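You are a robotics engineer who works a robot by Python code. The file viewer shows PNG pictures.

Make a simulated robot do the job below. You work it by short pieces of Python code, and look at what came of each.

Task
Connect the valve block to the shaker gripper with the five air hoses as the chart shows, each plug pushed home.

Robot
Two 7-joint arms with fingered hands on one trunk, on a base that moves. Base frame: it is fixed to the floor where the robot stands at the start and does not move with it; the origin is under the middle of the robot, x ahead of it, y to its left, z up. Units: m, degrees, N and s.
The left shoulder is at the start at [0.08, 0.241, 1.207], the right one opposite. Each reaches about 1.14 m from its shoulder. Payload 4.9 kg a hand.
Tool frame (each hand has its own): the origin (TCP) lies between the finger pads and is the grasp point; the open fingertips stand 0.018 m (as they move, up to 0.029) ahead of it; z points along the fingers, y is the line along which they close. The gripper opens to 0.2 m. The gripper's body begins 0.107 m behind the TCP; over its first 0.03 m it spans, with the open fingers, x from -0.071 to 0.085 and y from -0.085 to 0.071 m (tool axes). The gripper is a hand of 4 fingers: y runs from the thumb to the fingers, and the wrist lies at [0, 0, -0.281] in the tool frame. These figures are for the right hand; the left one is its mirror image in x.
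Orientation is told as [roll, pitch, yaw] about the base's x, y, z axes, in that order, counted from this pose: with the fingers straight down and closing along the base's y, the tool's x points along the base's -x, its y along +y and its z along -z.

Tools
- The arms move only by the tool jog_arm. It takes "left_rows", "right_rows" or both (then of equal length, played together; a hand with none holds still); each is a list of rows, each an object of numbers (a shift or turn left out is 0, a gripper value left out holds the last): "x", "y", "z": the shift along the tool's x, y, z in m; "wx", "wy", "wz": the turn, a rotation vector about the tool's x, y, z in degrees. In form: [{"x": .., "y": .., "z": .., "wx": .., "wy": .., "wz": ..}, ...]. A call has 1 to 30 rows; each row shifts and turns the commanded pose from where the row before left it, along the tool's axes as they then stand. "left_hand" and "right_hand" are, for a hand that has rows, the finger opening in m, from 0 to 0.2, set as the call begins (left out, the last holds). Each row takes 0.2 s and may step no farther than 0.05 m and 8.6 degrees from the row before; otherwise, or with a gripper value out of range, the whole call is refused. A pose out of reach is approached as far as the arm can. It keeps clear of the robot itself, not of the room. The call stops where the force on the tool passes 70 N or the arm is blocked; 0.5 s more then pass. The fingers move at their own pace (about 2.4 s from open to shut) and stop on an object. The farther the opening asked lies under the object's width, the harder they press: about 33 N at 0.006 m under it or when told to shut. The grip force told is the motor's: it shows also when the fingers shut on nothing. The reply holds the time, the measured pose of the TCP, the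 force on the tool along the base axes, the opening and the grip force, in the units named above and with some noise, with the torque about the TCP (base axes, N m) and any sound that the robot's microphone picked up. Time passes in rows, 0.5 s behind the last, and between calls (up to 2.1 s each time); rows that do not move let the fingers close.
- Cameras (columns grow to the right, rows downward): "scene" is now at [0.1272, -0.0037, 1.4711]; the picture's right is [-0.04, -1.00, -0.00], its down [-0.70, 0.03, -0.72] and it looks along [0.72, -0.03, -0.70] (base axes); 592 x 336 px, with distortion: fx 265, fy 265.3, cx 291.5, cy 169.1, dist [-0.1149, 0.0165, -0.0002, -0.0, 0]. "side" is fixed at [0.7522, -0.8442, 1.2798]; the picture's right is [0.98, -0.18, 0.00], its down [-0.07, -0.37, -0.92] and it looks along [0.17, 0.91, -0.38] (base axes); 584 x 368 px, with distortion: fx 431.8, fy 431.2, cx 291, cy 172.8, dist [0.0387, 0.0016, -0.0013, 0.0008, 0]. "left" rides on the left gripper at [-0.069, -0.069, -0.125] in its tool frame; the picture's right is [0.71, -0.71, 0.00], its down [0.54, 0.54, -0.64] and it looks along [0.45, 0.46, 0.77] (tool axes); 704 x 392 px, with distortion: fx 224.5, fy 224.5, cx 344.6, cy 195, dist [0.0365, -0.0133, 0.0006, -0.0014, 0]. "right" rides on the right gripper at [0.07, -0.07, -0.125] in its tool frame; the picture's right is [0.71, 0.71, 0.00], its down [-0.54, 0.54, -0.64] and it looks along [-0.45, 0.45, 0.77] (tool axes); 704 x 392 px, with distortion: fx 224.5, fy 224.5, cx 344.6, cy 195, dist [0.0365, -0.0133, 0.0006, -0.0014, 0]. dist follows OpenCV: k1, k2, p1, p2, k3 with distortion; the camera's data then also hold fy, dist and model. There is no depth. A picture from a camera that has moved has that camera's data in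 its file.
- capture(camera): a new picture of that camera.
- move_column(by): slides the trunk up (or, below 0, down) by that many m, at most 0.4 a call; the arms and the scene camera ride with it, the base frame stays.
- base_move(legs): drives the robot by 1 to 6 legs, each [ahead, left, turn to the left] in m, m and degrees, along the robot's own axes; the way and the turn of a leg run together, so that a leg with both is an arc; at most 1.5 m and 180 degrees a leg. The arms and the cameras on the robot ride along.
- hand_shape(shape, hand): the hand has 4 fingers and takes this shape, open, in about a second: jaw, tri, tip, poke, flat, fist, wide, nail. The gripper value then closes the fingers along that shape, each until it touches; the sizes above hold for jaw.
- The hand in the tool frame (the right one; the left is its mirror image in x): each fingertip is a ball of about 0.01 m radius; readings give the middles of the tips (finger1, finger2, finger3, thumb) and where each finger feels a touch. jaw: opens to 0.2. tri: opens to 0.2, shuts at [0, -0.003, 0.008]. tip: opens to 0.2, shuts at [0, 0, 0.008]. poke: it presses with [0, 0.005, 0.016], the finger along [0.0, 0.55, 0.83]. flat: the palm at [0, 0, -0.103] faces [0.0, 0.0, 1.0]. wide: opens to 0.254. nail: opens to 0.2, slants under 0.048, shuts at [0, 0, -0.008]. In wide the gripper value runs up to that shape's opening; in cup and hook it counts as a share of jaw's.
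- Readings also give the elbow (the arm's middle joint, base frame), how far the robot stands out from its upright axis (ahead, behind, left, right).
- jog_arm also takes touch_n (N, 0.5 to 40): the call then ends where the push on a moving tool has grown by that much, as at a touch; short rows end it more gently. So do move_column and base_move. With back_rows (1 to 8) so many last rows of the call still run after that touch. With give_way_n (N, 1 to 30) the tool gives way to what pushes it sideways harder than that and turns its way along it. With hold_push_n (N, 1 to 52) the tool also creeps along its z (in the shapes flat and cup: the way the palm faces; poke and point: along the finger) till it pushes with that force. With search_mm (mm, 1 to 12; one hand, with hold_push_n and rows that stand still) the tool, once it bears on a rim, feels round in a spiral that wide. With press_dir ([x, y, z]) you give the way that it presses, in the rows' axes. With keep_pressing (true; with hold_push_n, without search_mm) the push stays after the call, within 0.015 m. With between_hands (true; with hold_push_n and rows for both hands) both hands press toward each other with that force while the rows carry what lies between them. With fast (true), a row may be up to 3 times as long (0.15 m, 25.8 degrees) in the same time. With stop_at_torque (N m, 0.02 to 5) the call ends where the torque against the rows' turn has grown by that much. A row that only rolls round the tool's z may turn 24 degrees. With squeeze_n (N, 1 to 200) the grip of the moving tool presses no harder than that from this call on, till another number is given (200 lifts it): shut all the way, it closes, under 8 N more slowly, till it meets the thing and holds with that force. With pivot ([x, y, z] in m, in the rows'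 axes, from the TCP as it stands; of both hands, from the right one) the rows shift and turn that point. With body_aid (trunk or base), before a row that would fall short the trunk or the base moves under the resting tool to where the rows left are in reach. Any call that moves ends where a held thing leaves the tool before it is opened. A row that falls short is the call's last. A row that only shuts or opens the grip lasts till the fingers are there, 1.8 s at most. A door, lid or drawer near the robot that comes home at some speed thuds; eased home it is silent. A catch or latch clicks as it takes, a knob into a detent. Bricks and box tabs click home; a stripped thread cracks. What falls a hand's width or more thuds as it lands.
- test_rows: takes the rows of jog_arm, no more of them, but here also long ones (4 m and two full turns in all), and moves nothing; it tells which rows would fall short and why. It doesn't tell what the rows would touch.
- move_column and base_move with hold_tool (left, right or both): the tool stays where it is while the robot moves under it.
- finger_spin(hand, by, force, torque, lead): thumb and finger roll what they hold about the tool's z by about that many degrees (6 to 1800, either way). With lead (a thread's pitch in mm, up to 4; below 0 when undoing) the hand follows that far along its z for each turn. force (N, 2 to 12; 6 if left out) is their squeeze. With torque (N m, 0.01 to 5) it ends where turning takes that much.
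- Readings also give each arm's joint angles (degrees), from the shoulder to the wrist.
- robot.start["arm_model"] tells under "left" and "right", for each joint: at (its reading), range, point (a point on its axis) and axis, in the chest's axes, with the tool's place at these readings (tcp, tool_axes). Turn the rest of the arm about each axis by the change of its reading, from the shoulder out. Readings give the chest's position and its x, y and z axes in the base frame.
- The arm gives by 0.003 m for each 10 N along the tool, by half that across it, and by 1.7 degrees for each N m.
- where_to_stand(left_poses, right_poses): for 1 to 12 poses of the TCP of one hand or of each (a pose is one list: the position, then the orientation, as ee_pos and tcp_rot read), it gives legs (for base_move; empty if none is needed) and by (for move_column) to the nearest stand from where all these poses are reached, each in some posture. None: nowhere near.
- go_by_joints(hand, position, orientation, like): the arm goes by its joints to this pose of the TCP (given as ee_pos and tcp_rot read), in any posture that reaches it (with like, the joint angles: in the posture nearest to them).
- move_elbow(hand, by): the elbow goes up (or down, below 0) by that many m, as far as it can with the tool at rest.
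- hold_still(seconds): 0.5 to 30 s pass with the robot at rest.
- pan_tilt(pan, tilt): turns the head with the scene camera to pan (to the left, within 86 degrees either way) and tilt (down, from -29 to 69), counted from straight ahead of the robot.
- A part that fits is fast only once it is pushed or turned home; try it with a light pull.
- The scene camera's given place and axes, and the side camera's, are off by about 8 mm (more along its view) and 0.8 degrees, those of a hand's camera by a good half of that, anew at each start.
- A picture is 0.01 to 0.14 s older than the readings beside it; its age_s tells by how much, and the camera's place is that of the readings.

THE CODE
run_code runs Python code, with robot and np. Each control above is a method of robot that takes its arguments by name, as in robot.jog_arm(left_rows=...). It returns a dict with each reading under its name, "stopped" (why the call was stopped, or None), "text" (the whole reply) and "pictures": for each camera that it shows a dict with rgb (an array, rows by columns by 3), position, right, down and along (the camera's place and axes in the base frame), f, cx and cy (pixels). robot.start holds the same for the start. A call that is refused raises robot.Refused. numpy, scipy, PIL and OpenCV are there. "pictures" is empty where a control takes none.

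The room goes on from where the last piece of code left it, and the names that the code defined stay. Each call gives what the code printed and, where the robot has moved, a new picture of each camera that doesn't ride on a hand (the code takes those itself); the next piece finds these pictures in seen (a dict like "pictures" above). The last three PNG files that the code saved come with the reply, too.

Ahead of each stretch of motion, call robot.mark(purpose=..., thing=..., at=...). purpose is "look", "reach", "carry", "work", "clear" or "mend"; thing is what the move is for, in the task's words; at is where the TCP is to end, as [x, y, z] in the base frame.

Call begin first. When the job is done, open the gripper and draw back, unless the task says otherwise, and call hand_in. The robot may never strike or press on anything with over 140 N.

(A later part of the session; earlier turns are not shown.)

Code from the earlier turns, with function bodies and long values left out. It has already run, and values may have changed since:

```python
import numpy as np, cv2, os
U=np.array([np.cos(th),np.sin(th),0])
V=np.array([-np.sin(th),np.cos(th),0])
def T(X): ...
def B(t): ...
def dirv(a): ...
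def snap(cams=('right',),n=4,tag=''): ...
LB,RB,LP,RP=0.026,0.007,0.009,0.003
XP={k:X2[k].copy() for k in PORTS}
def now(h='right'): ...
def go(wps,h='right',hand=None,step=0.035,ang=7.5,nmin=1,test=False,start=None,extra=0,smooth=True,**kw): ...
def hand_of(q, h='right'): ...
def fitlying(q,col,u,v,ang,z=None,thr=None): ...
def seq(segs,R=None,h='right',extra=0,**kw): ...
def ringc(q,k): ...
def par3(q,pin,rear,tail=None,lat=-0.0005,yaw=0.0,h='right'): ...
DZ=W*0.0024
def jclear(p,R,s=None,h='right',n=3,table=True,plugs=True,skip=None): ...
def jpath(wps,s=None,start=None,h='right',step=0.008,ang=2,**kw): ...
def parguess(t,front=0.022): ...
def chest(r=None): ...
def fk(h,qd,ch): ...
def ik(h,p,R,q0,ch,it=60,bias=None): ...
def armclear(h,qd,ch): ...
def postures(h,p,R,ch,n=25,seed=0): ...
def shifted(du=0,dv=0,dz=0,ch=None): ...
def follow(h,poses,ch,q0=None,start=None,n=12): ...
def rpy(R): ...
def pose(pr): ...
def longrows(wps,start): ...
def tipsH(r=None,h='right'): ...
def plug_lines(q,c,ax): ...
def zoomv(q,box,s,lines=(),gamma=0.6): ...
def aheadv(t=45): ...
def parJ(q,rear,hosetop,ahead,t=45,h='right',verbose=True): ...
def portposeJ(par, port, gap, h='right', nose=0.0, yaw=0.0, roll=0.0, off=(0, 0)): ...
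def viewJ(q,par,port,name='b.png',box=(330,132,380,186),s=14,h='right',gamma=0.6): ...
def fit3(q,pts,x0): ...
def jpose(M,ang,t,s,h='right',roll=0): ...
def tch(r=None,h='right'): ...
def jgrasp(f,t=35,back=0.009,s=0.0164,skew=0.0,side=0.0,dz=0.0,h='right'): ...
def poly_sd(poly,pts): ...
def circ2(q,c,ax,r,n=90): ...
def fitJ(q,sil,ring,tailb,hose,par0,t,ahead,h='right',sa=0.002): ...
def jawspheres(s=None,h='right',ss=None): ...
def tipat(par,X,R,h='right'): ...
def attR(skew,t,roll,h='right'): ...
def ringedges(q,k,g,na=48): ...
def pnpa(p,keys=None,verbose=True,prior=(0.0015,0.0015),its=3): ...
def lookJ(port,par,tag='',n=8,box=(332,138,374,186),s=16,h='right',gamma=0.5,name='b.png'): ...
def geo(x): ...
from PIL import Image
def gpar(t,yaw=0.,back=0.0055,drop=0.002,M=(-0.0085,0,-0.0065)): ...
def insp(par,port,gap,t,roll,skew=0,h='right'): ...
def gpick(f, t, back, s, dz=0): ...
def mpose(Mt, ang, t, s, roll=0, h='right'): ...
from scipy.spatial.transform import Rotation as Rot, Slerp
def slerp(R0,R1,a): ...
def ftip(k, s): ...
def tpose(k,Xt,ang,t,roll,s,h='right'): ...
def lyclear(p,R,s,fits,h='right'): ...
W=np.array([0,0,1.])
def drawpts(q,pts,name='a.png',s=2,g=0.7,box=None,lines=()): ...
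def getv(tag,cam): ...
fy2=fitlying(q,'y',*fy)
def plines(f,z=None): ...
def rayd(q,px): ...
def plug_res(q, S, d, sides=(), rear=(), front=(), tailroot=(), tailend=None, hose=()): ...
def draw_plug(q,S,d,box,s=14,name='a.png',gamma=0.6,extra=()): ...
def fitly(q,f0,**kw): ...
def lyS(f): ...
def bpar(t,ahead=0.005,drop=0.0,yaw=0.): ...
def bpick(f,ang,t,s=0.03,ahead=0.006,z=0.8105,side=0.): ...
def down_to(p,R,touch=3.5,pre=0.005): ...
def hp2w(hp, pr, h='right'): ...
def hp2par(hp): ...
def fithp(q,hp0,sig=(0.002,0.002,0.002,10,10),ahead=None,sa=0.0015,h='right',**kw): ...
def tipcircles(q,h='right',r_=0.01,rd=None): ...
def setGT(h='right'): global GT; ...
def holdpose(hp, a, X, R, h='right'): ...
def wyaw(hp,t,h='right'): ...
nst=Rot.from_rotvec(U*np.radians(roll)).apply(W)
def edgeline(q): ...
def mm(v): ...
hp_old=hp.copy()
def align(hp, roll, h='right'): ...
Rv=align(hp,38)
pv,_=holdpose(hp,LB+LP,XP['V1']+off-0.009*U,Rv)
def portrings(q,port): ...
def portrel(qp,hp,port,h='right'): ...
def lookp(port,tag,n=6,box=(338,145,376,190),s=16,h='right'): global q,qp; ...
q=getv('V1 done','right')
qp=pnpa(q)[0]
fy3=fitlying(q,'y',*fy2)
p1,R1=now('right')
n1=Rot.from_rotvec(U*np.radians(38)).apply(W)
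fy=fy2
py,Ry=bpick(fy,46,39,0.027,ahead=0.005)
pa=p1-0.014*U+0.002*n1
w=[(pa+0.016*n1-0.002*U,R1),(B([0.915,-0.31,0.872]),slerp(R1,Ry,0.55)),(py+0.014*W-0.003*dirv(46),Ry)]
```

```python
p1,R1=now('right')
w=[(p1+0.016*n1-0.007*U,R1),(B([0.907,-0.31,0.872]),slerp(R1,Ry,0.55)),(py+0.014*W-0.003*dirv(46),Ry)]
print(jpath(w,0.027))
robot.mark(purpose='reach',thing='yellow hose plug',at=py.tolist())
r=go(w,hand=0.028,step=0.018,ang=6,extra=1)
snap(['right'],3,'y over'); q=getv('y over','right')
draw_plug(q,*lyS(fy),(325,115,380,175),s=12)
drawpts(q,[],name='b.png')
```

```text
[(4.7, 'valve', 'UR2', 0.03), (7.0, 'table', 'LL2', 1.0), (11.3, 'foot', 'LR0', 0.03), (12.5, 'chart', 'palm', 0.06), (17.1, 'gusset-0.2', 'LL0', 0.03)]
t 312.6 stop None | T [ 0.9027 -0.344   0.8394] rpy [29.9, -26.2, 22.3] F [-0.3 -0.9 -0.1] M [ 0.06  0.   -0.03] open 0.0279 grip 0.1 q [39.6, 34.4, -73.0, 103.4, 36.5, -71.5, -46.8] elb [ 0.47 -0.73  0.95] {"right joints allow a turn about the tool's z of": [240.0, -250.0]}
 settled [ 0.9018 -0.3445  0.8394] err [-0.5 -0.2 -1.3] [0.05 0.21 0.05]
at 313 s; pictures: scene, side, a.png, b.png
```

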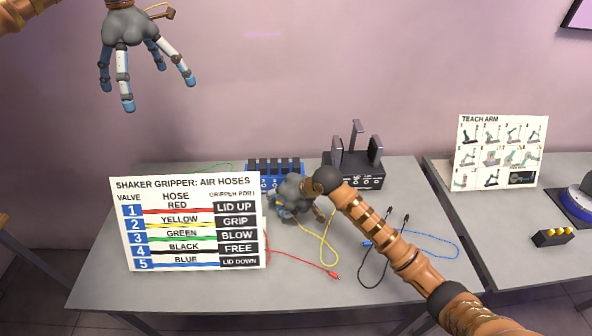

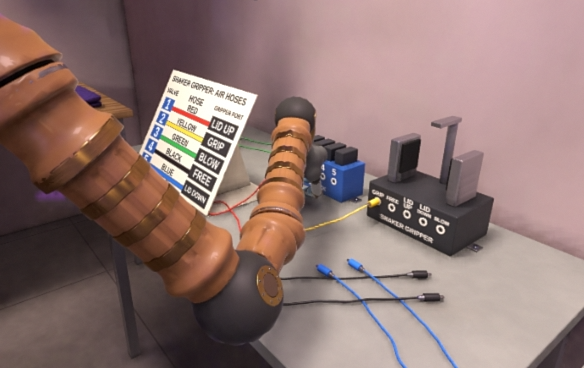

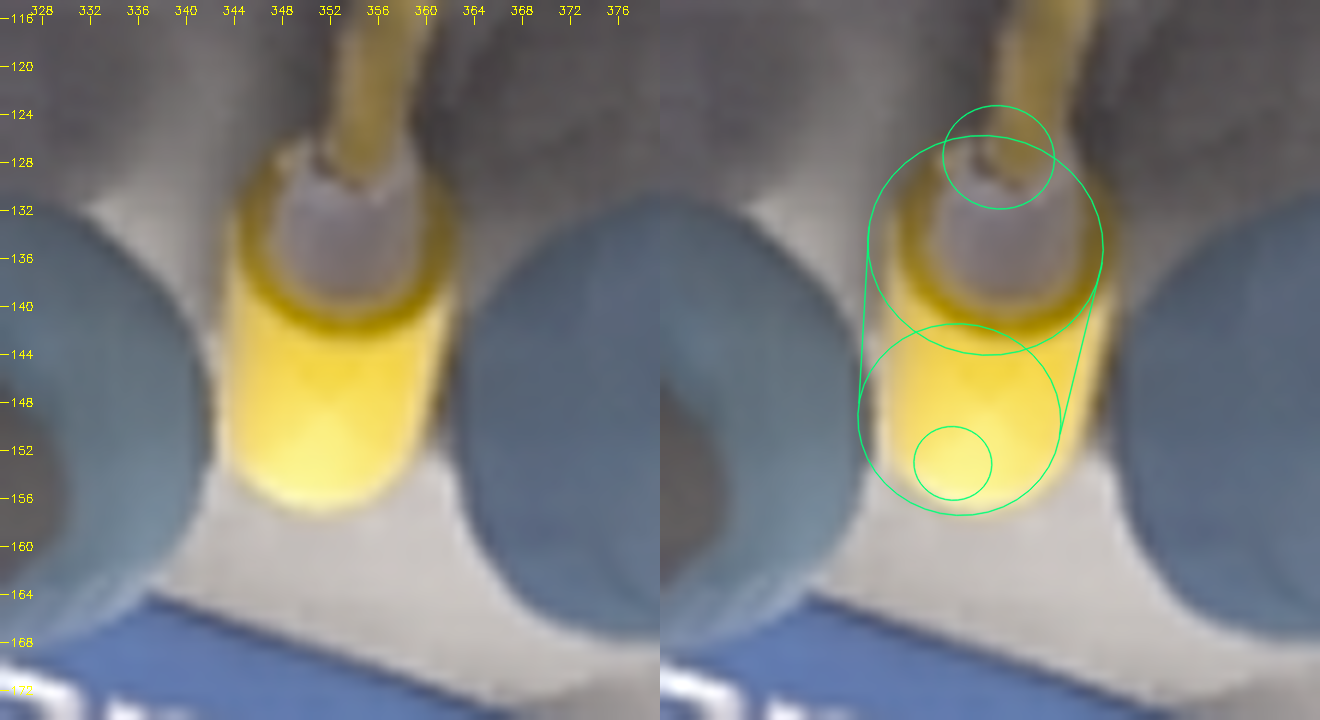

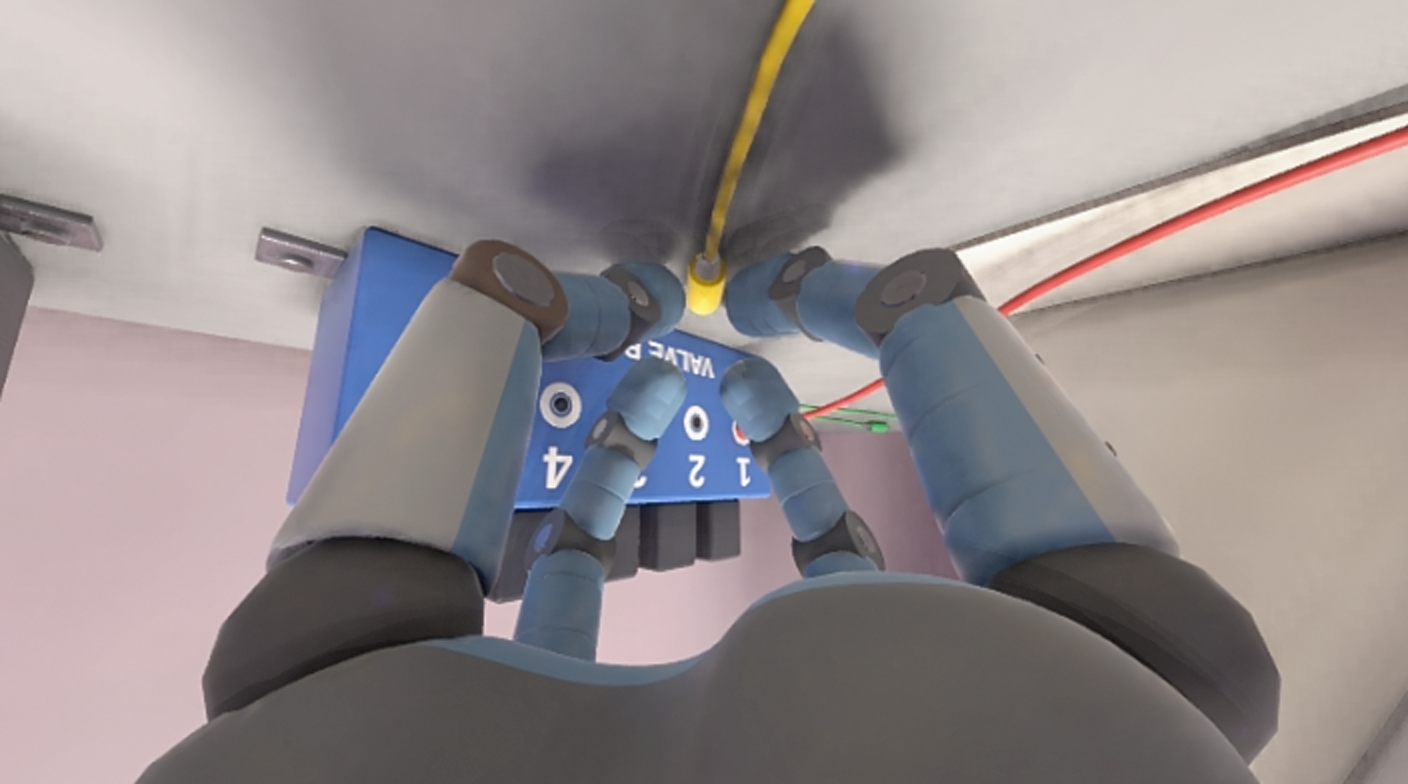

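```python
fy=fitlying(q,'y',*fy); print(np.round(fy,4))
def pinch_lift(name,dest):
    r=seq([((0,0,-6),1),((0,0,-4.5),1)],right_hand=0.016,squeeze_n=14,extra=4)
    print(np.round(tipsH(),1).tolist(),tch())
    p1,R1=now('right')
    robot.mark(purpose='carry',thing=name+' hose plug to '+dest,at=(p1+0.02*W).tolist())
    r=seq([((0,0,6),3),((0,0,12),3)])
    print(np.round(tipsH(),1).tolist(),tch())
    return r
py,Ry=bpick(fy,46,39,0.028,ahead=0.006); print(jclear(py,Ry,0.028,n=2,table=False))
p1,R1=now('right'); dl=mm(py-p1); print(dl)
r=seq([((dl[0],dl[1],dl[2]+7),2),((0,0,-11),7)],touch_n=3.5)
print(np.round(tipsH(),1).tolist(),tch())
snap(['right'],2,'y down'); q=getv('y down','right'); draw_plug(q,*lyS(fy),(325,120,380,180),s=12)
```

```text
[ 0.907  -0.3379 44.9891]
[(4.2, 'valve', 'UR1'), (17.6, 'sol4', 'UR1')]
(np.float64(2.490578486868084), np.float64(3.9852735979019505), np.float64(-12.504163684714076))
t 314.9 T [ 0.9056 -0.3374  0.8272] [29.8, -26.2, 22.3] F [ 1.1 -1.1  1.7] M [-0.04 -0.    0.04] open 0.0291 grip 0.0 stop stopped in row 9 (right hand): the force on the tool changed by as much as was asked; the commanded pose now lies on the row's line, as far along as the tool got heard None
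   touch [None, None, None, [6.0, -23.4, 19.2]] tips [[23.6, 0.4, 7.4], [-0.2, 23.4, 7.7], [-23.7, 0.1, 8.2], [0.0, -22.8, 6.8]]
[[-16.4, 17.0, -7.4], [16.7, 16.4, -7.7], [16.8, -16.7, -8.2], [-16.1, -16.1, -6.8]] [None, None, None, [-20.8, -12.3, -19.2]]
at 315 s; pictures: scene, side, a.png
```

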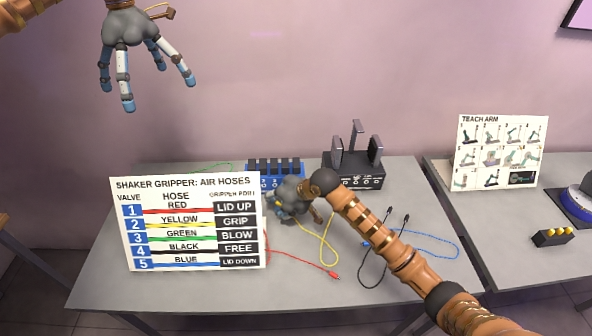

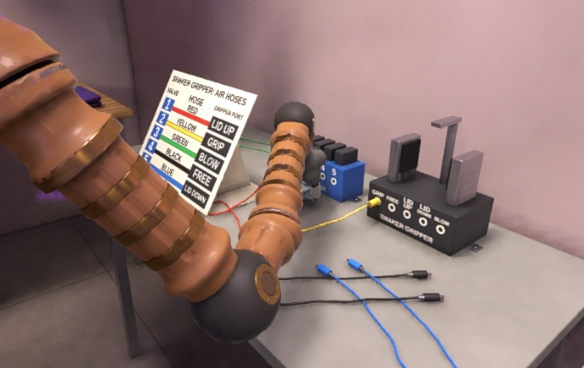

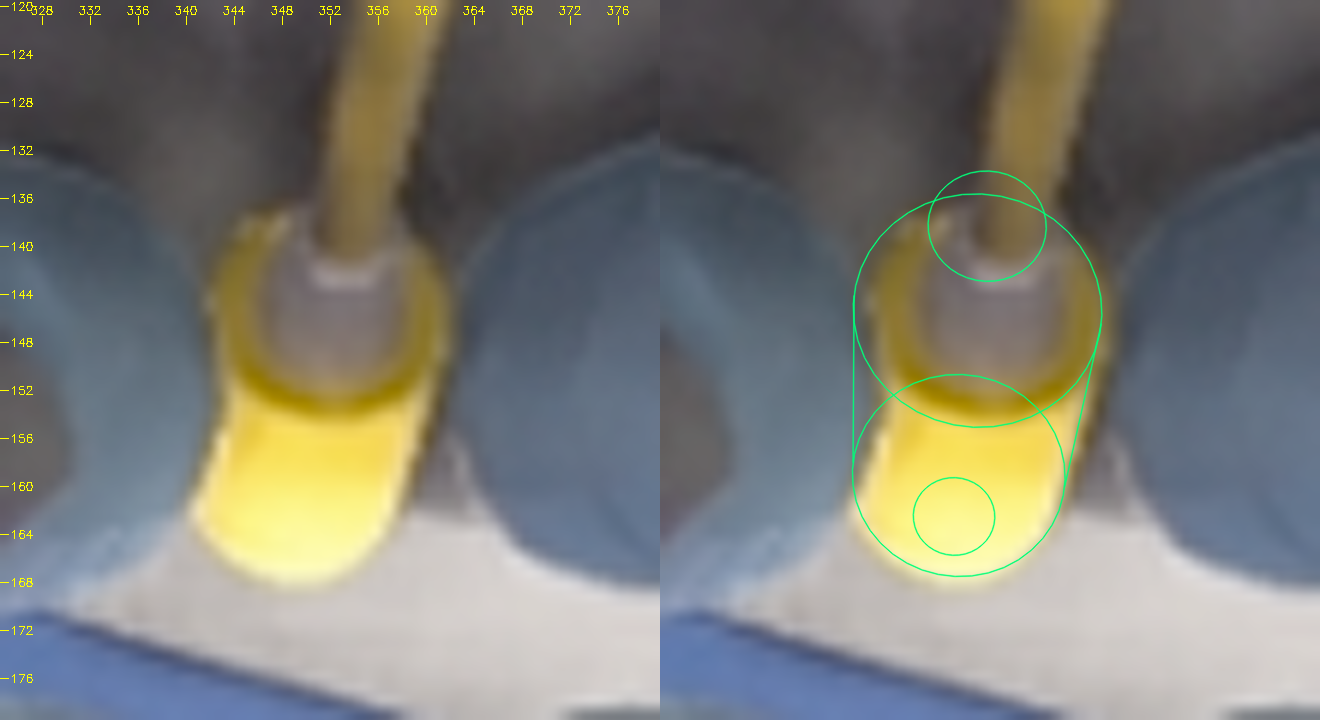

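```python
r=pinch_lift('yellow','valve port 2')
snap(['right'],3,'y lifted'); q=getv('y lifted','right')
draw_plug(q,*hp2w(hp_old,hand_of(q,'right')),(330,130,378,182),s=14)
```

```text
t 316.3 T [ 0.9056 -0.3398  0.8213] [29.9, -26.5, 22.2] F [ 1.6 -2.8  9.4] M [-0.08 -0.04  0.  ] open 0.0229 grip 14.6 stop None heard None
   touch [[13.1, 2.7, 6.3], None, None, [4.6, -10.8, 8.4]] tips [[17.1, 6.8, 5.1], [0.7, 8.9, 2.0], [-10.1, -0.7, 1.8], [0.6, -13.7, 4.2]]
[[-7.3, 16.9, -5.1], [5.8, 6.8, -2.0], [6.6, -7.6, -1.8], [-10.1, -9.3, -4.2]] [[-7.4, 11.2, -6.3], None, None, [-10.9, -4.4, -8.4]]
t 317.8 T [ 0.9058 -0.3399  0.8359] [29.9, -26.1, 22.2] F [-0.6  0.3 -0.3] M [-0.01 -0.02  0.01] open 0.0215 grip 6.5 stop None heard None
   touch [[14.1, -1.4, 7.7], None, None, [5.4, -11.7, 7.9]] tips [[16.8, 4.3, 6.2], [0.0, 12.2, 4.3], [-11.3, -1.4, 3.1], [0.0, -16.3, 6.2]]
[[-8.8, 14.9, -6.2], [8.6, 8.6, -4.3], [7.0, -9.0, -3.1], [-11.5, -11.5, -6.2]] [[-11.0, 9.0, -7.7], None, None, [-12.1, -4.5, -7.9]]
at 318 s; pictures: scene, side, a.png
```

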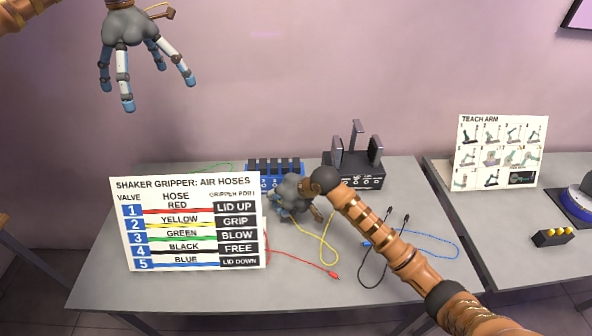

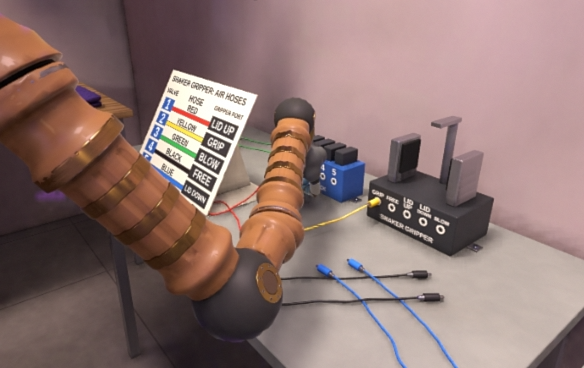

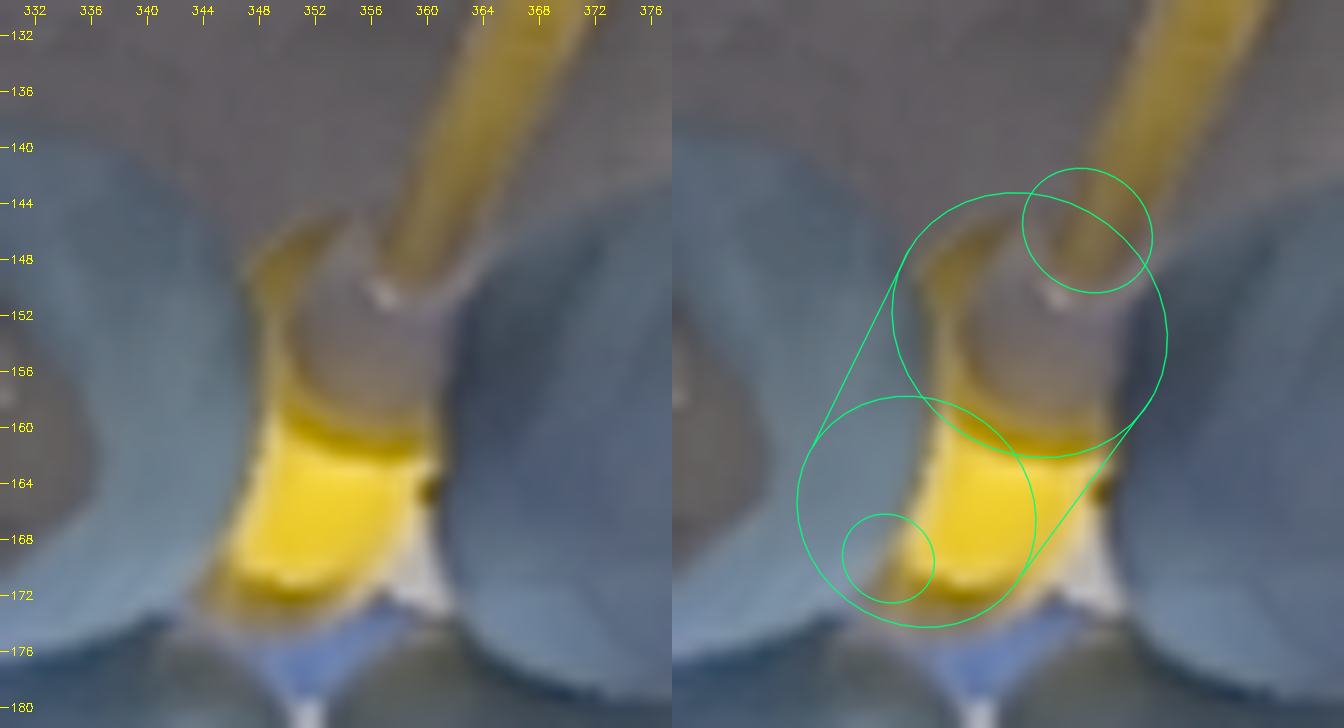

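```python
hp=fithp(q,hp_old,ahead=0.005,sides=[(359.7,165),(356.7,170.3)],rear=[(347.3,149),(349.5,146.2),(352.5,144.7),(357,162.6),(351.5,160.9)],front=[(344,172.5),(348,174.8),(352.5,174.2)],tailroot=[(350,153),(351.5,157.3),(356,159.8)],tailend=(359,147.2))
setGT()
OFFS=-0.0014*U+0.0034*V+0.0025*W
E0=B([0.9625,-0.4365,0.8875]); lat=np.cross(nst,U)
def seatpose(hp,above=0.008,t=44):
    R=attR(-wyaw(hp,t)[0],t,45)
    return holdpose(hp,0.004,E0+0.0085*U+OFFS+(RB+above)*nst,R)
pst,Rst=seatpose(hp)
p1,R1=now('right')
w=[(B([0.900,-0.368,0.872]),slerp(R1,Rst,0.3)),(B([0.918,-0.448,0.912]),slerp(R1,Rst,0.85)),(pst-0.014*U,Rst),(pst,Rst)]
print(T(pst),jpath(w,None))
robot.mark(purpose='carry',thing='yellow hose plug to the valve block edge, to seat it in the fingers',at=pst.tolist())
r=go(w,step=0.02,ang=6,extra=1)
def seatlook(tag):
    global q,qp
    snap(['right'],3,tag); q=getv(tag,'right'); qp=pnpa(q)[0]
    S,d=hp2w(hp,hand_of(qp,'right')); P=S+0.004*d
    o=(T(P)[0],(P-E0)@nst-RB,(P-E0)@lat); print('pinch u %.4f above %.4f lateral %.4f'%o)
    draw_plug(qp,S,d,(325,115,385,190),s=10,extra=edgeline(qp)); return o
print(np.round(tipsH(),1).tolist(),tch())
o=seatlook('y seat pre')
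```

```text
hp [-17.9   2.8 -11.2 -12.3 -36. ] sd [0.7 0.1 1.2 0.7 0.6] | pinch ahead of shoulder 3.4, axis below tip line 8.6 | world yaw 36.0 pitch 2.2 rms 0.38
[ 0.9711 -0.4591  0.9134] [(11.7, 'jawL', 'UR0', 1.0), (12.9, 'valve', 'LR2', 1.0), (13.2, 'sol5', 'LL2', 1.0), (18.5, 'table', 'LR2', 0.03), (22.4, 'base', 'UR1', 0.97)]
t 321.0 stop None | T [ 0.9704 -0.4571  0.9112] rpy [65.0, 4.3, -22.9] F [ 0.1 -0.   0.1] M [ 0.02 -0.    0.01] open 0.0193 grip 6.0 q [48.7, 20.6, -56.6, 103.8, 48.3, -55.3, -25.0] elb [ 0.39 -0.71  0.9 ] {'right_touch': [[0.0125, -0.0014, 0.0078], None, None, [0.0045, -0.0122, 0.009]], "right joints allow a turn about the tool's z of": [200.0, -330.0]}
 settled [ 0.9713 -0.4568  0.9116] err [ 0.2  2.3 -1.9] [-0.21 -0.35 -0.06]
[[-8.2, 14.7, -5.8], [8.6, 8.6, -4.3], [7.8, -9.1, -3.8], [-12.7, -11.5, -7.1]] [[-9.8, 7.8, -7.8], None, None, [-11.8, -5.4, -9.0]]
arcs {'V4': 40, 'V5': 48, 'G2': 48, 'G3': 48} shift [-2.8  1.7 -1.2] [-0.21 -0.12  0.25] rms mm 0.27 radii 9.13 5.06
pinch u 0.9691 above 0.0065 lateral -0.0000
at 321 s; pictures: scene, side, a.png
```

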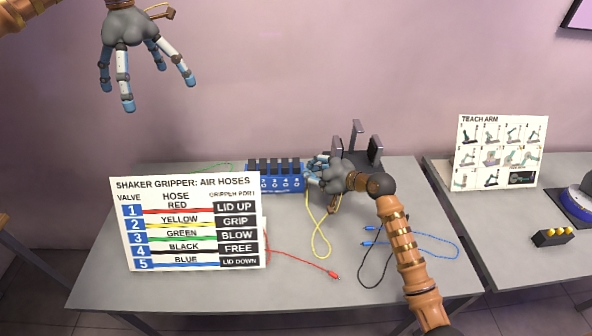

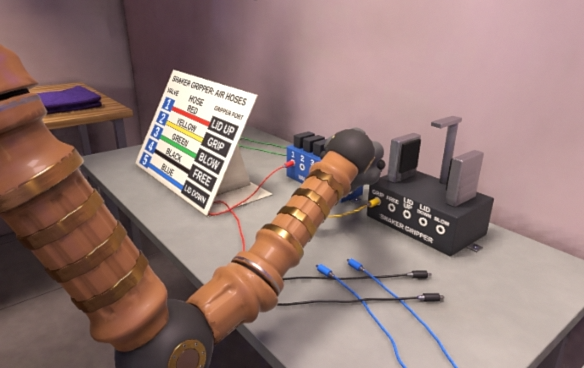

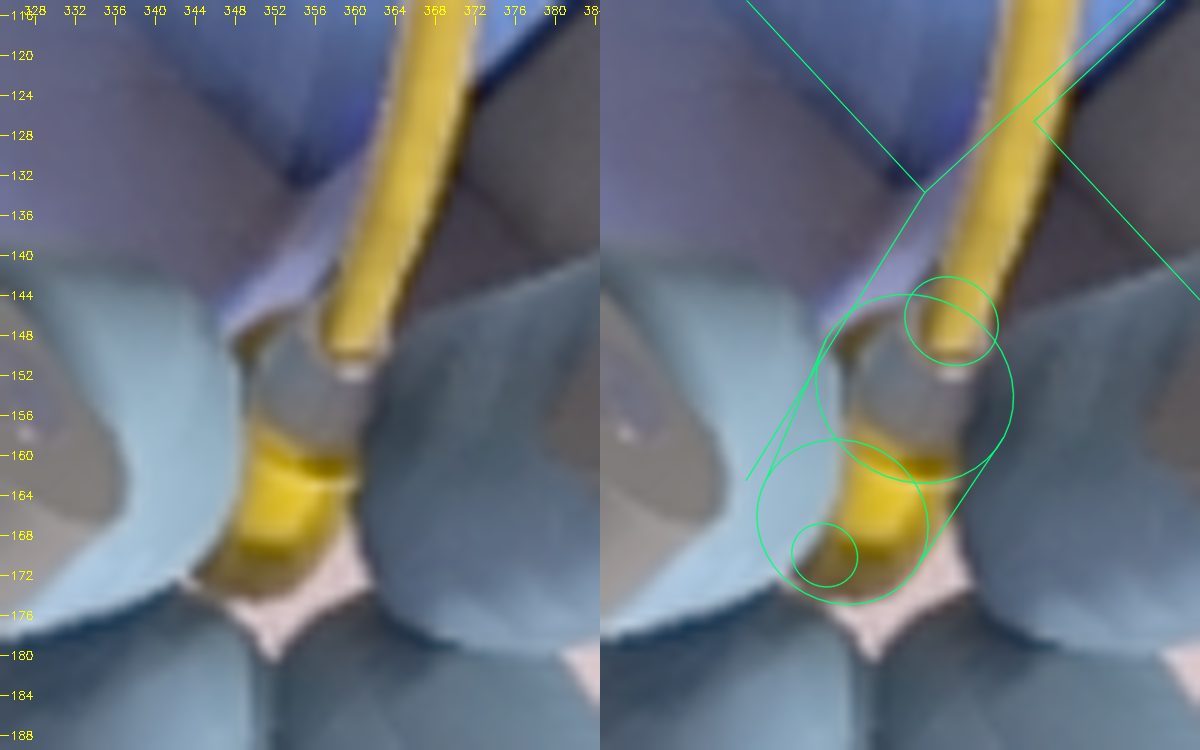

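```python
def seat(o,name,p1=6.5,p2=6.0):
    robot.mark(purpose='work',thing=name+' hose plug, pressed deeper between the fingertips on the valve block edge',at=(now('right')[0]-(o[1]+0.008)*nst).tolist())
    r=seq([(mm((0.971-o[0])*U-(o[2]+0.0004)*lat-(o[1]-0.001)*nst),2),(mm(-(0.0018+p1/1000)*nst),5)],touch_n=14)
    print(np.round(tipsH(),1).tolist(),tch(),'Fn %.1f'%np.dot(r['right_force'],nst))
    if r['stopped'] or np.dot(r['right_force'],nst)<2.5: print('CHECK'); return False
    r=seq([(mm(-p2/1000*nst),5)],squeeze_n=3,touch_n=16)
    print(np.round(tipsH(),1).tolist(),tch(),'Fn %.1f'%np.dot(r['right_force'],nst))
    return True
ok=seat(o,'yellow')
o2=seatlook('y seat 2')
```

```text
t 322.9 T [ 0.9746 -0.4519  0.9024] [65.0, 4.3, -22.9] F [-0.3 -4.3  2.1] M [-0.03  0.01  0.03] open 0.0207 grip 14.4 stop None heard None
   touch [[10.5, 2.5, 5.9], None, None, [4.6, -9.9, 7.6]] tips [[14.9, 5.9, 4.5], [-0.2, 10.1, 2.4], [-8.1, -2.2, 2.1], [0.1, -14.9, 5.7]]
[[-6.4, 14.7, -4.5], [7.3, 7.0, -2.4], [4.2, -7.3, -2.1], [-10.6, -10.5, -5.7]] [[-5.7, 9.2, -5.9], None, None, [-10.3, -3.7, -7.6]] Fn 4.5
t 324.4 T [ 0.9752 -0.4458  0.899 ] [65.0, 4.3, -22.9] F [ 1.  -2.  -0.2] M [-0.03 -0.04 -0.07] open 0.0207 grip 3.0 stop None heard None
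   touch [[12.6, -2.0, 10.3], None, [-9.1, 1.2, 10.3], [5.7, -17.8, 14.6]] tips [[17.2, 3.2, 6.4], [-0.1, 15.8, 5.8], [-15.9, -0.5, 5.6], [0.7, -18.1, 6.3]]
[[-9.9, 14.4, -6.4], [11.2, 11.1, -5.8], [10.9, -11.6, -5.6], [-13.3, -12.3, -6.3]] [[-10.3, 7.5, -10.3], None, [7.3, -5.6, -10.3], [-16.6, -8.6, -14.6]] Fn 1.3
arcs {'V3': 42, 'V4': 48, 'V5': 31, 'G2': 48, 'G3': 36} shift [-1.8  2.7 -1. ] [-0.29 -0.1   0.24] rms mm 0.40 radii 9.15 5.05
pinch u 0.9734 above -0.0104 lateral -0.0013
at 324 s; pictures: scene, side, a.png
```

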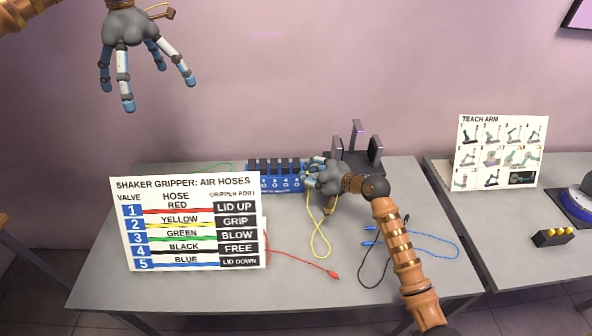

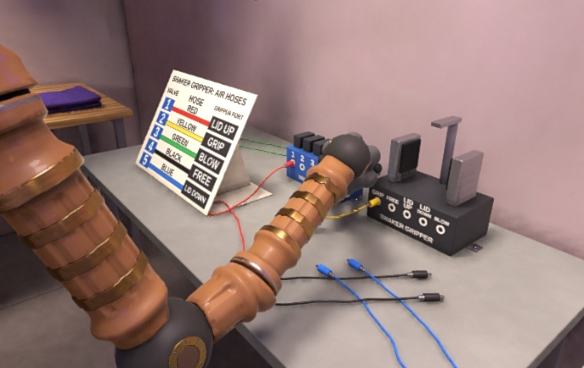

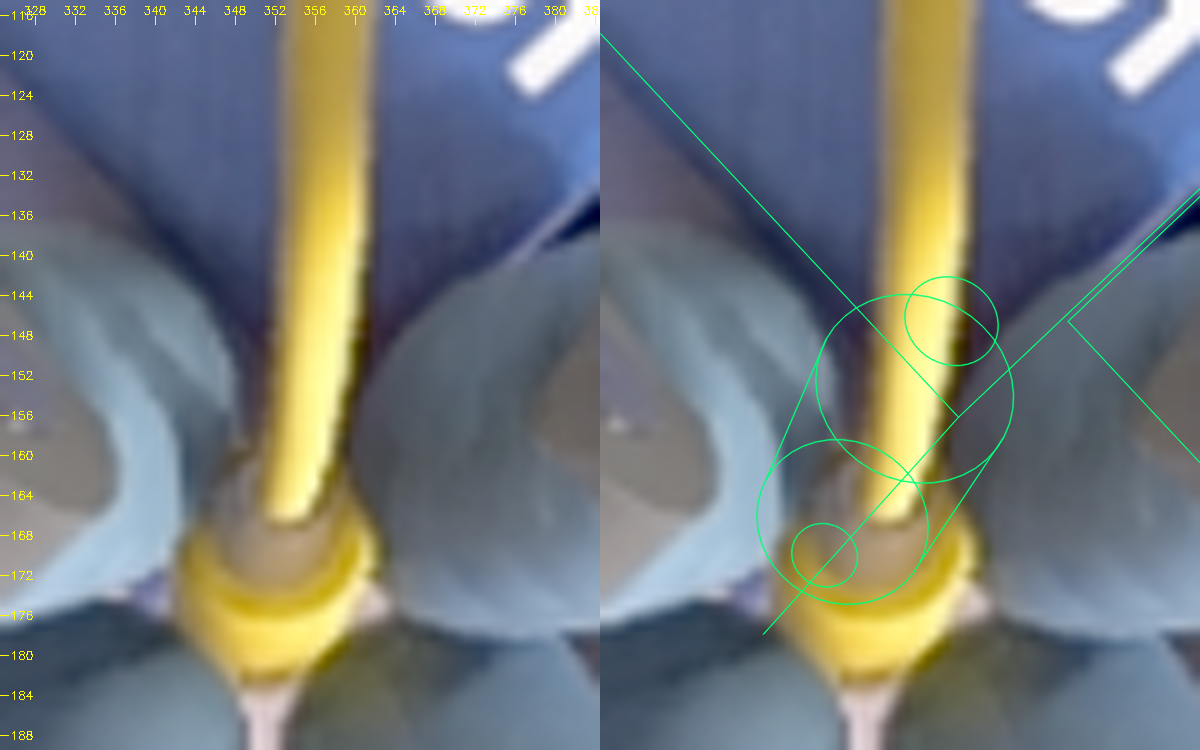

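```python
GT={'LL':(-7,11,-6),'UL':(9,9,-5),'UR':(8,-9,-5),'LR':(-10,-10,-6)}
for t in [48,54,60,66,72]:
    row=[]
    for roll in [15,25,35,45,55]:
        hpt=np.array([-0.006-0.006*np.cos(np.radians(t)),0.001,-0.006+0.006*np.sin(np.radians(t)),-5,-t])
        R=align(hpt,roll)
        c=min([jclear(*holdpose(hpt,LB+LP,XP['V2']+DZ-g*U,R),None,n=1)[0] for g in (0.004,-0.009)])
        row.append('%d:%.0f %s/%s'%(roll,c[0],c[1],c[2]))
    print(t,' | '.join(row))
snap(['right','scene'],6,'y deep'); q=getv('y deep','right')
Image.fromarray(np.array(zoomv(q,(315,130,390,205),12,gamma=0.55))).save('a.png')
```

```text
48 15:-6 chart/wrist | 25:0 valve/UR2 | 35:0 valve/UR2 | 45:0 valve/UR2 | 55:0 valve/UR2
54 15:-10 chart/wrist | 25:2 valve/UR2 | 35:2 valve/UR2 | 45:2 valve/UR2 | 55:1 table/LR0
60 15:-16 chart/wrist | 25:1 chart/wrist | 35:3 valve/UR2 | 45:2 table/LR0 | 55:-3 table/LR0
66 15:-21 chart/wrist | 25:-8 foot/cam | 35:-6 foot/cam | 45:-4 foot/cam | 55:-6 table/LR0
72 15:-28 chart/wrist | 25:-20 foot/cam | 35:-20 foot/cam | 45:-15 foot/cam | 55:-9 table/LR0
at 324 s; pictures: a.png
```

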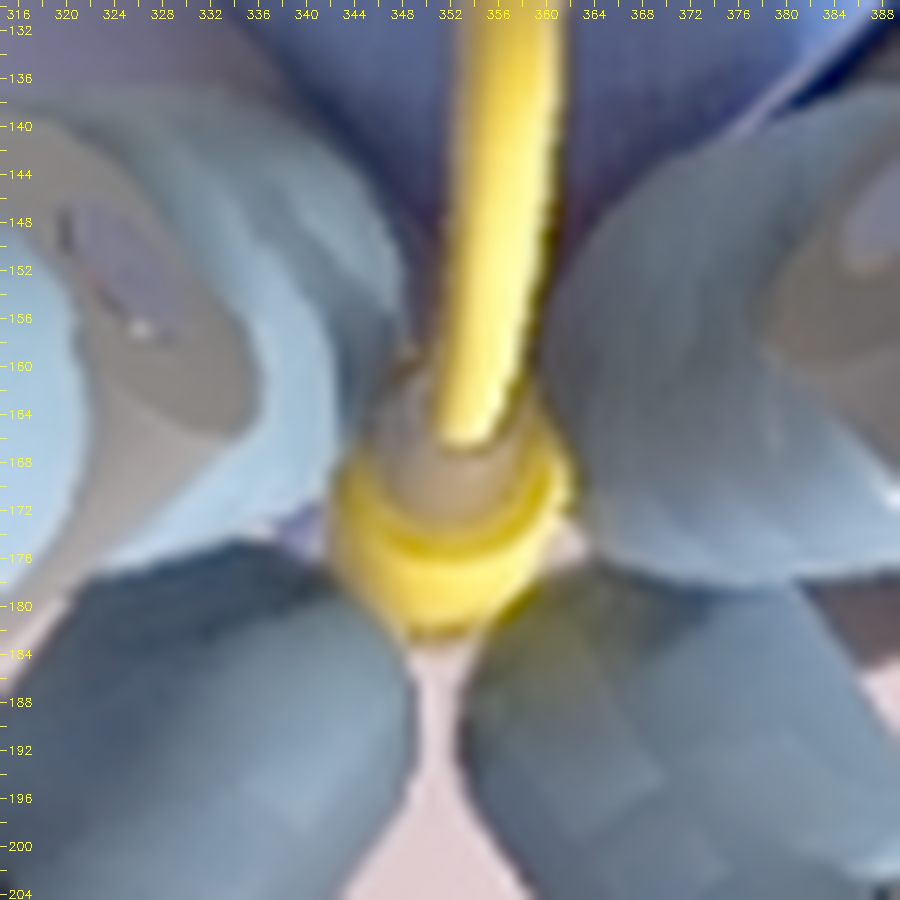

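```python
r=seq([((0,0,0),3)],right_hand=0.008,squeeze_n=12)
print(np.round(tipsH(),1).tolist(),tch(),'Fn %.1f'%np.dot(r['right_force'],nst))
snap(['right'],3,'y deep sq'); q=getv('y deep sq','right')
Image.fromarray(np.array(zoomv(q,(315,130,390,205),12,gamma=0.55))).save('a.png')
```

```text
t 325.2 T [ 0.9751 -0.4458  0.899 ] [65.1, 4.2, -23.0] F [ 0.9 -2.3  0.4] M [-0.01 -0.05 -0.02] open 0.0192 grip 11.9 stop None heard None
   touch [[7.6, 3.1, 4.8], [-1.4, 9.2, 9.1], [-10.5, 1.0, 11.7], [1.9, -11.3, 6.0]] tips [[11.9, 5.2, 4.2], [-1.3, 14.4, 4.5], [-14.9, -1.0, 6.6], [-0.2, -16.2, 6.0]]
[[-4.7, 12.1, -4.2], [11.1, 9.3, -4.5], [9.8, -11.2, -6.6], [-11.3, -11.6, -6.0]] [[-3.2, 7.6, -4.8], [7.5, 5.5, -9.1], [8.1, -6.7, -11.7], [-9.3, -6.6, -6.0]] Fn 3.0
at 325 s; pictures: scene, side, a.png
```

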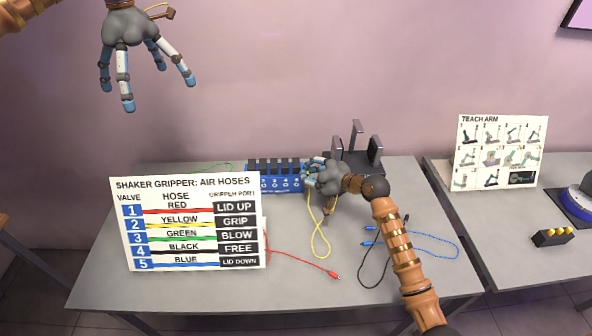

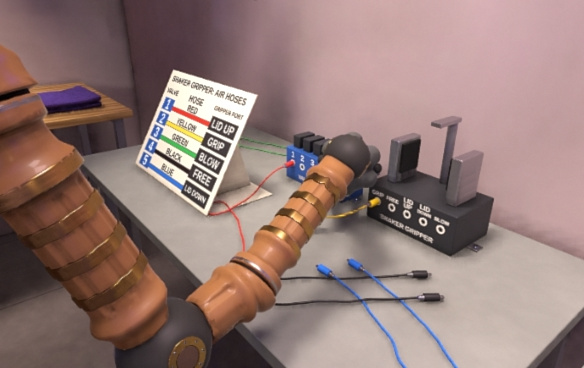

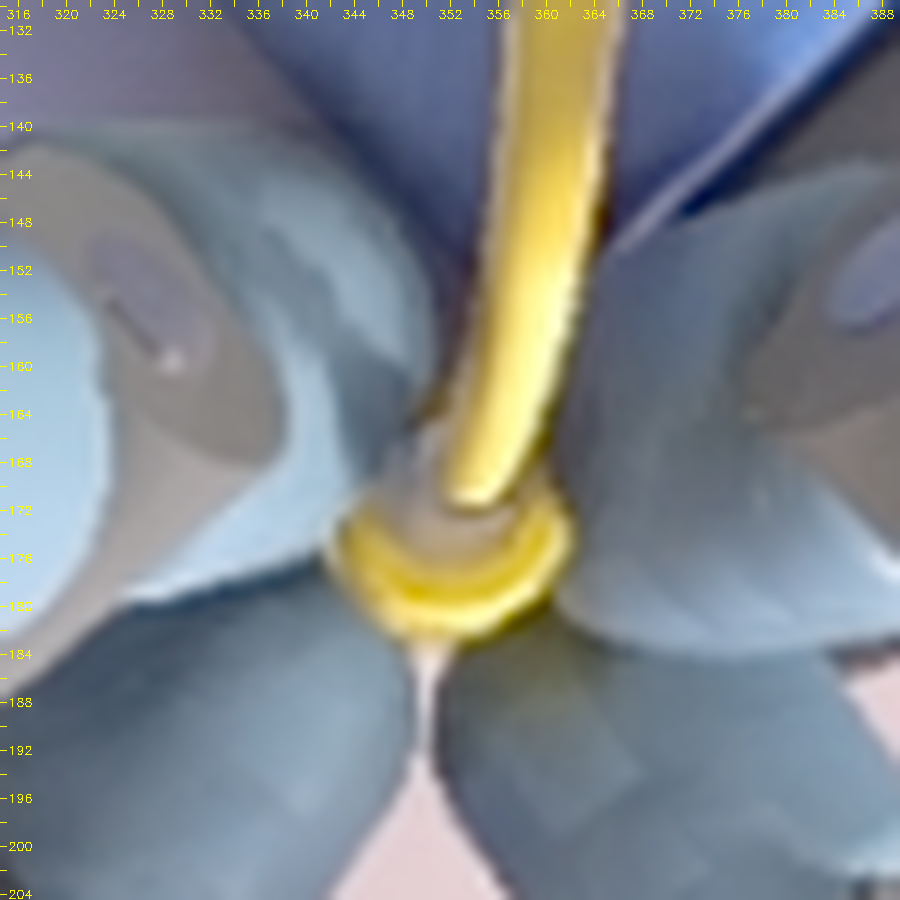

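```python
r=seq([(mm(0.007*nst),4),(mm(0.007*nst-0.004*U),2)],extra=2)
print(np.round(tipsH(),1).tolist(),tch(),'Fn %.1f'%np.dot(r['right_force'],nst))
snap(['right'],8,'y cage'); q=getv('y cage','right')
Image.fromarray(np.array(zoomv(q,(332,150,372,195),21,gamma=0.55))).save('a.png')
```

```text
t 327.1 T [ 0.9715 -0.4546  0.9088] [65.0, 4.3, -22.9] F [-0.   0.1 -0.2] M [0.01 0.03 0.02] open 0.0189 grip 8.8 stop None heard None
   touch [[8.0, 4.7, 5.4], None, [-5.8, -0.2, 7.8], [1.9, -11.6, 5.4]] tips [[14.0, 6.8, 4.6], [0.1, 13.7, 4.6], [-13.3, -1.1, 4.9], [-0.5, -17.1, 7.5]]
[[-5.1, 14.7, -4.6], [9.6, 9.8, -4.6], [8.6, -10.2, -4.9], [-11.7, -12.4, -7.5]] [[-2.3, 9.0, -5.4], None, [4.0, -4.2, -7.8], [-9.5, -6.9, -5.4]] Fn 0.6
at 327 s; pictures: scene, side, a.png
```

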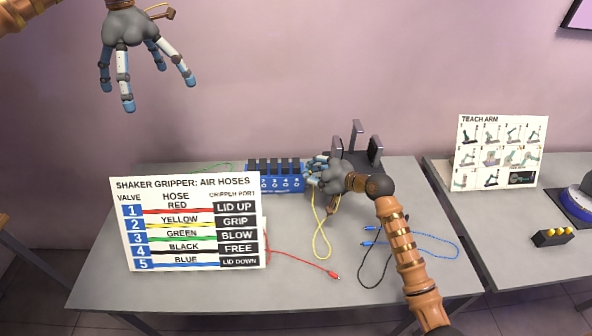

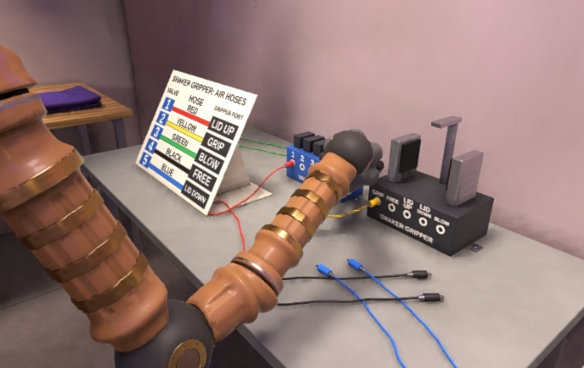

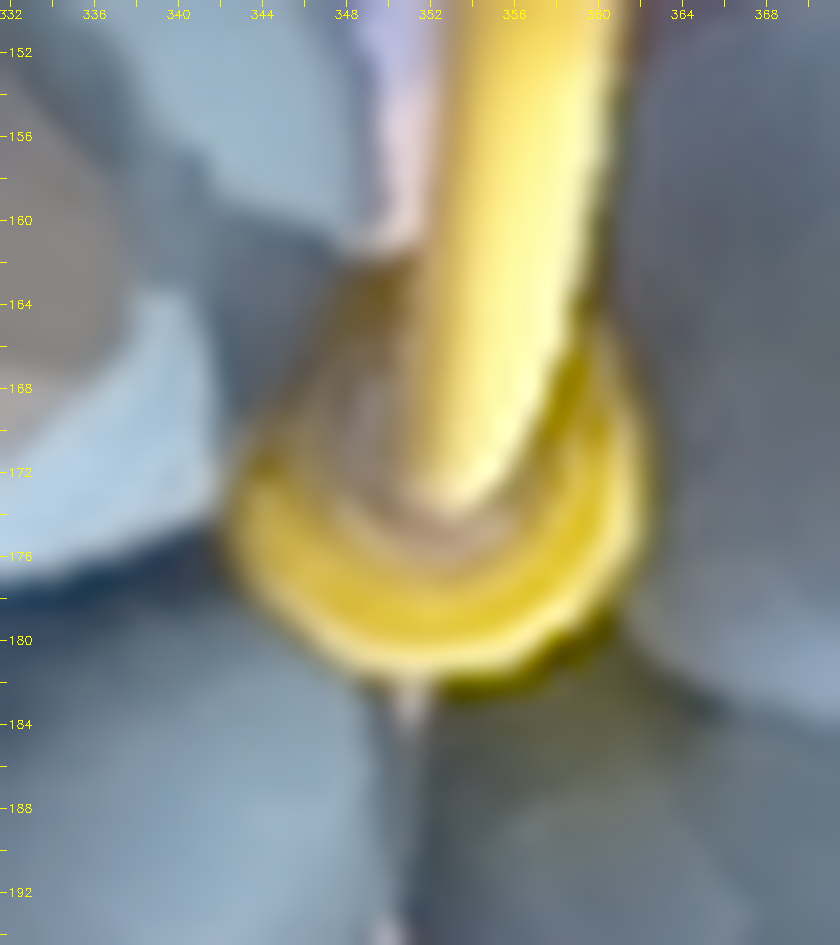

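```python
setGT()
hp=fithp(q,np.array([-0.009,0.001,0.0,-5,-58]),sig=(0.003,0.003,0.003,8,4),ahead=0.006,rear=[(342,174.5),(348,181.2),(353,181.8),(358,180),(361.5,176),(362.3,172),(360.3,165.5),(350,161.5),(347.5,162.7)],tailroot=[(345.5,170.5),(347,175.5),(352,178.2),(357.5,175.5),(359,171)],tailend=(353.1,171.7))
draw_plug(q,*hp2w(hp,hand_of(q,'right')),(332,150,372,195),s=16)
for roll in [28,33,38,43]:
    R=align(hp,roll)
    print(roll,[ (g,jclear(*holdpose(hp,LB+LP,XP['V2']+DZ-g*U,R),None,n=3)) for g in (0.008,-0.009)])
```

```text
hp [-10.4   0.    0.2  -2.1 -56.6] sd [0.7 0.1 0.9 2.5 1.4] | pinch ahead of shoulder 6.3, axis below tip line -1.8 | world yaw 15.1 pitch -2.5 rms 0.30
28 [(0.008, [(5.5, 'chart', 'wrist'), (12.0, 'plugV1', 'LL2'), (14.7, 'table', 'LR0')]), (-0.009, [(0.7, 'valve', 'UR2'), (5.9, 'plugV1', 'LL1'), (9.5, 'chart', 'wrist')])]
33 [(0.008, [(11.5, 'table', 'LR0'), (13.4, 'plugV1', 'LL2'), (14.0, 'chart', 'wrist')]), (-0.009, [(0.7, 'valve', 'UR2'), (7.9, 'plugV1', 'LL1'), (11.5, 'table', 'LR0')])]
38 [(0.008, [(8.5, 'table', 'LR0'), (14.9, 'plugV1', 'LL2'), (17.3, 'foot', 'LR0')]), (-0.009, [(0.7, 'valve', 'UR2'), (8.5, 'table', 'LR0'), (10.0, 'plugV1', 'LL1')])]
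43 [(0.008, [(5.8, 'table', 'LR0'), (13.8, 'foot', 'LR0'), (16.4, 'plugV1', 'LL2')]), (-0.009, [(0.7, 'valve', 'UR2'), (5.8, 'table', 'LR0'), (11.8, 'plugV1', 'LL2')])]
at 327 s; pictures: a.png
```

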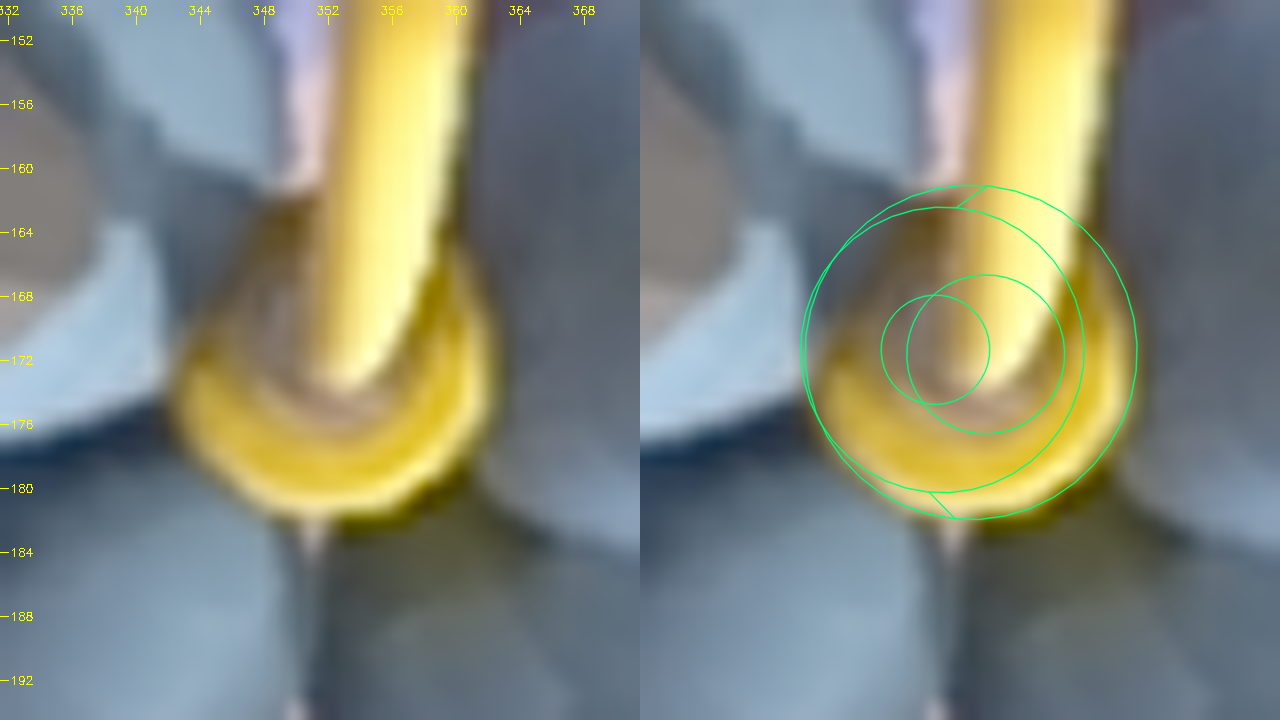

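```python
def to_port(port,name,roll,mid=None):
    global Rv,pv
    p1,R1=now('right'); Rv=align(hp,roll)
    pv,_=holdpose(hp,LB+LP,XP[port]+OFFS-0.009*U,Rv)
    sgn=1 if (pv-p1)@V>0 else -1
    a=p1-((p1-pv)@U+0.004)*U+0.002*nst
    w=[(a,R1),(a+0.35*(pv-a)+0.004*W-0.002*U,slerp(R1,Rv,0.45)),(pv-0.003*U-sgn*0.012*V+0.010*W,Rv),(pv,Rv)] if mid is None else [(a,R1)]+mid(a,R1,pv,Rv)+[(pv,Rv)]
    print(np.round(T(pv),4),jpath(w,None)); return w
w=to_port('V2','yellow',35)
robot.mark(purpose='carry',thing='yellow hose plug to valve port 2',at=pv.tolist())
r=go(w,step=0.02,ang=6,extra=1)
print(np.round(tipsH(),1).tolist(),tch())
e=lookp('V2','V2 pre',n=8,box=(332,150,372,195))
drawpts(qp,[XP[k] for k in XP if k[0]=='V'],name='b.png')
```

```text
[ 0.923  -0.2879  0.8567] [(10.4, 'table', 'LR0', 1.0), (11.9, 'chart', 'strut', 1.0), (12.0, 'valve', 'LR2', 0.03), (12.1, 'plugV1', 'LL2', 1.0), (16.3, 'foot', 'LR0', 1.0)]
t 330.2 stop None | T [ 0.9254 -0.2864  0.8542] rpy [63.5, -4.6, -37.7] F [ 1.  -0.1  0.1] M [ 0.   -0.01  0.  ] open 0.0189 grip 8.4 q [27.7, 12.2, -61.5, 104.9, -7.6, -48.9, 14.8] elb [ 0.37 -0.62  0.88] {'right_touch': [[0.0079, 0.0043, 0.005], None, [-0.0055, 0.0, 0.0056], [0.0022, -0.0108, 0.0051]], "right joints allow a turn about the tool's z of": [160.0, -310.0]}
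 settled [ 0.9244 -0.2874  0.8565] err [ 1.4  0.5 -0.2] [0.12 0.14 0.05]
[[-4.9, 12.0, -4.9], [9.8, 7.6, -4.3], [8.1, -9.2, -4.9], [-11.7, -12.4, -7.5]] [[-2.5, 8.6, -5.0], None, [3.9, -3.9, -5.6], [-9.2, -6.1, -5.1]]
arcs {'V2': 10, 'V3': 22, 'V4': 29, 'G2': 7, 'G3': 20} shift [-3.5  4.5 -2.2] [0.03 0.06 0.23] rms mm 1.03 radii 9.11 5.05
tip rel port: depth -12.3 v 2.8 z 0.3 | yaw 0.3 pitch -0.4
at 330 s; pictures: scene, side, a.png, b.png
```

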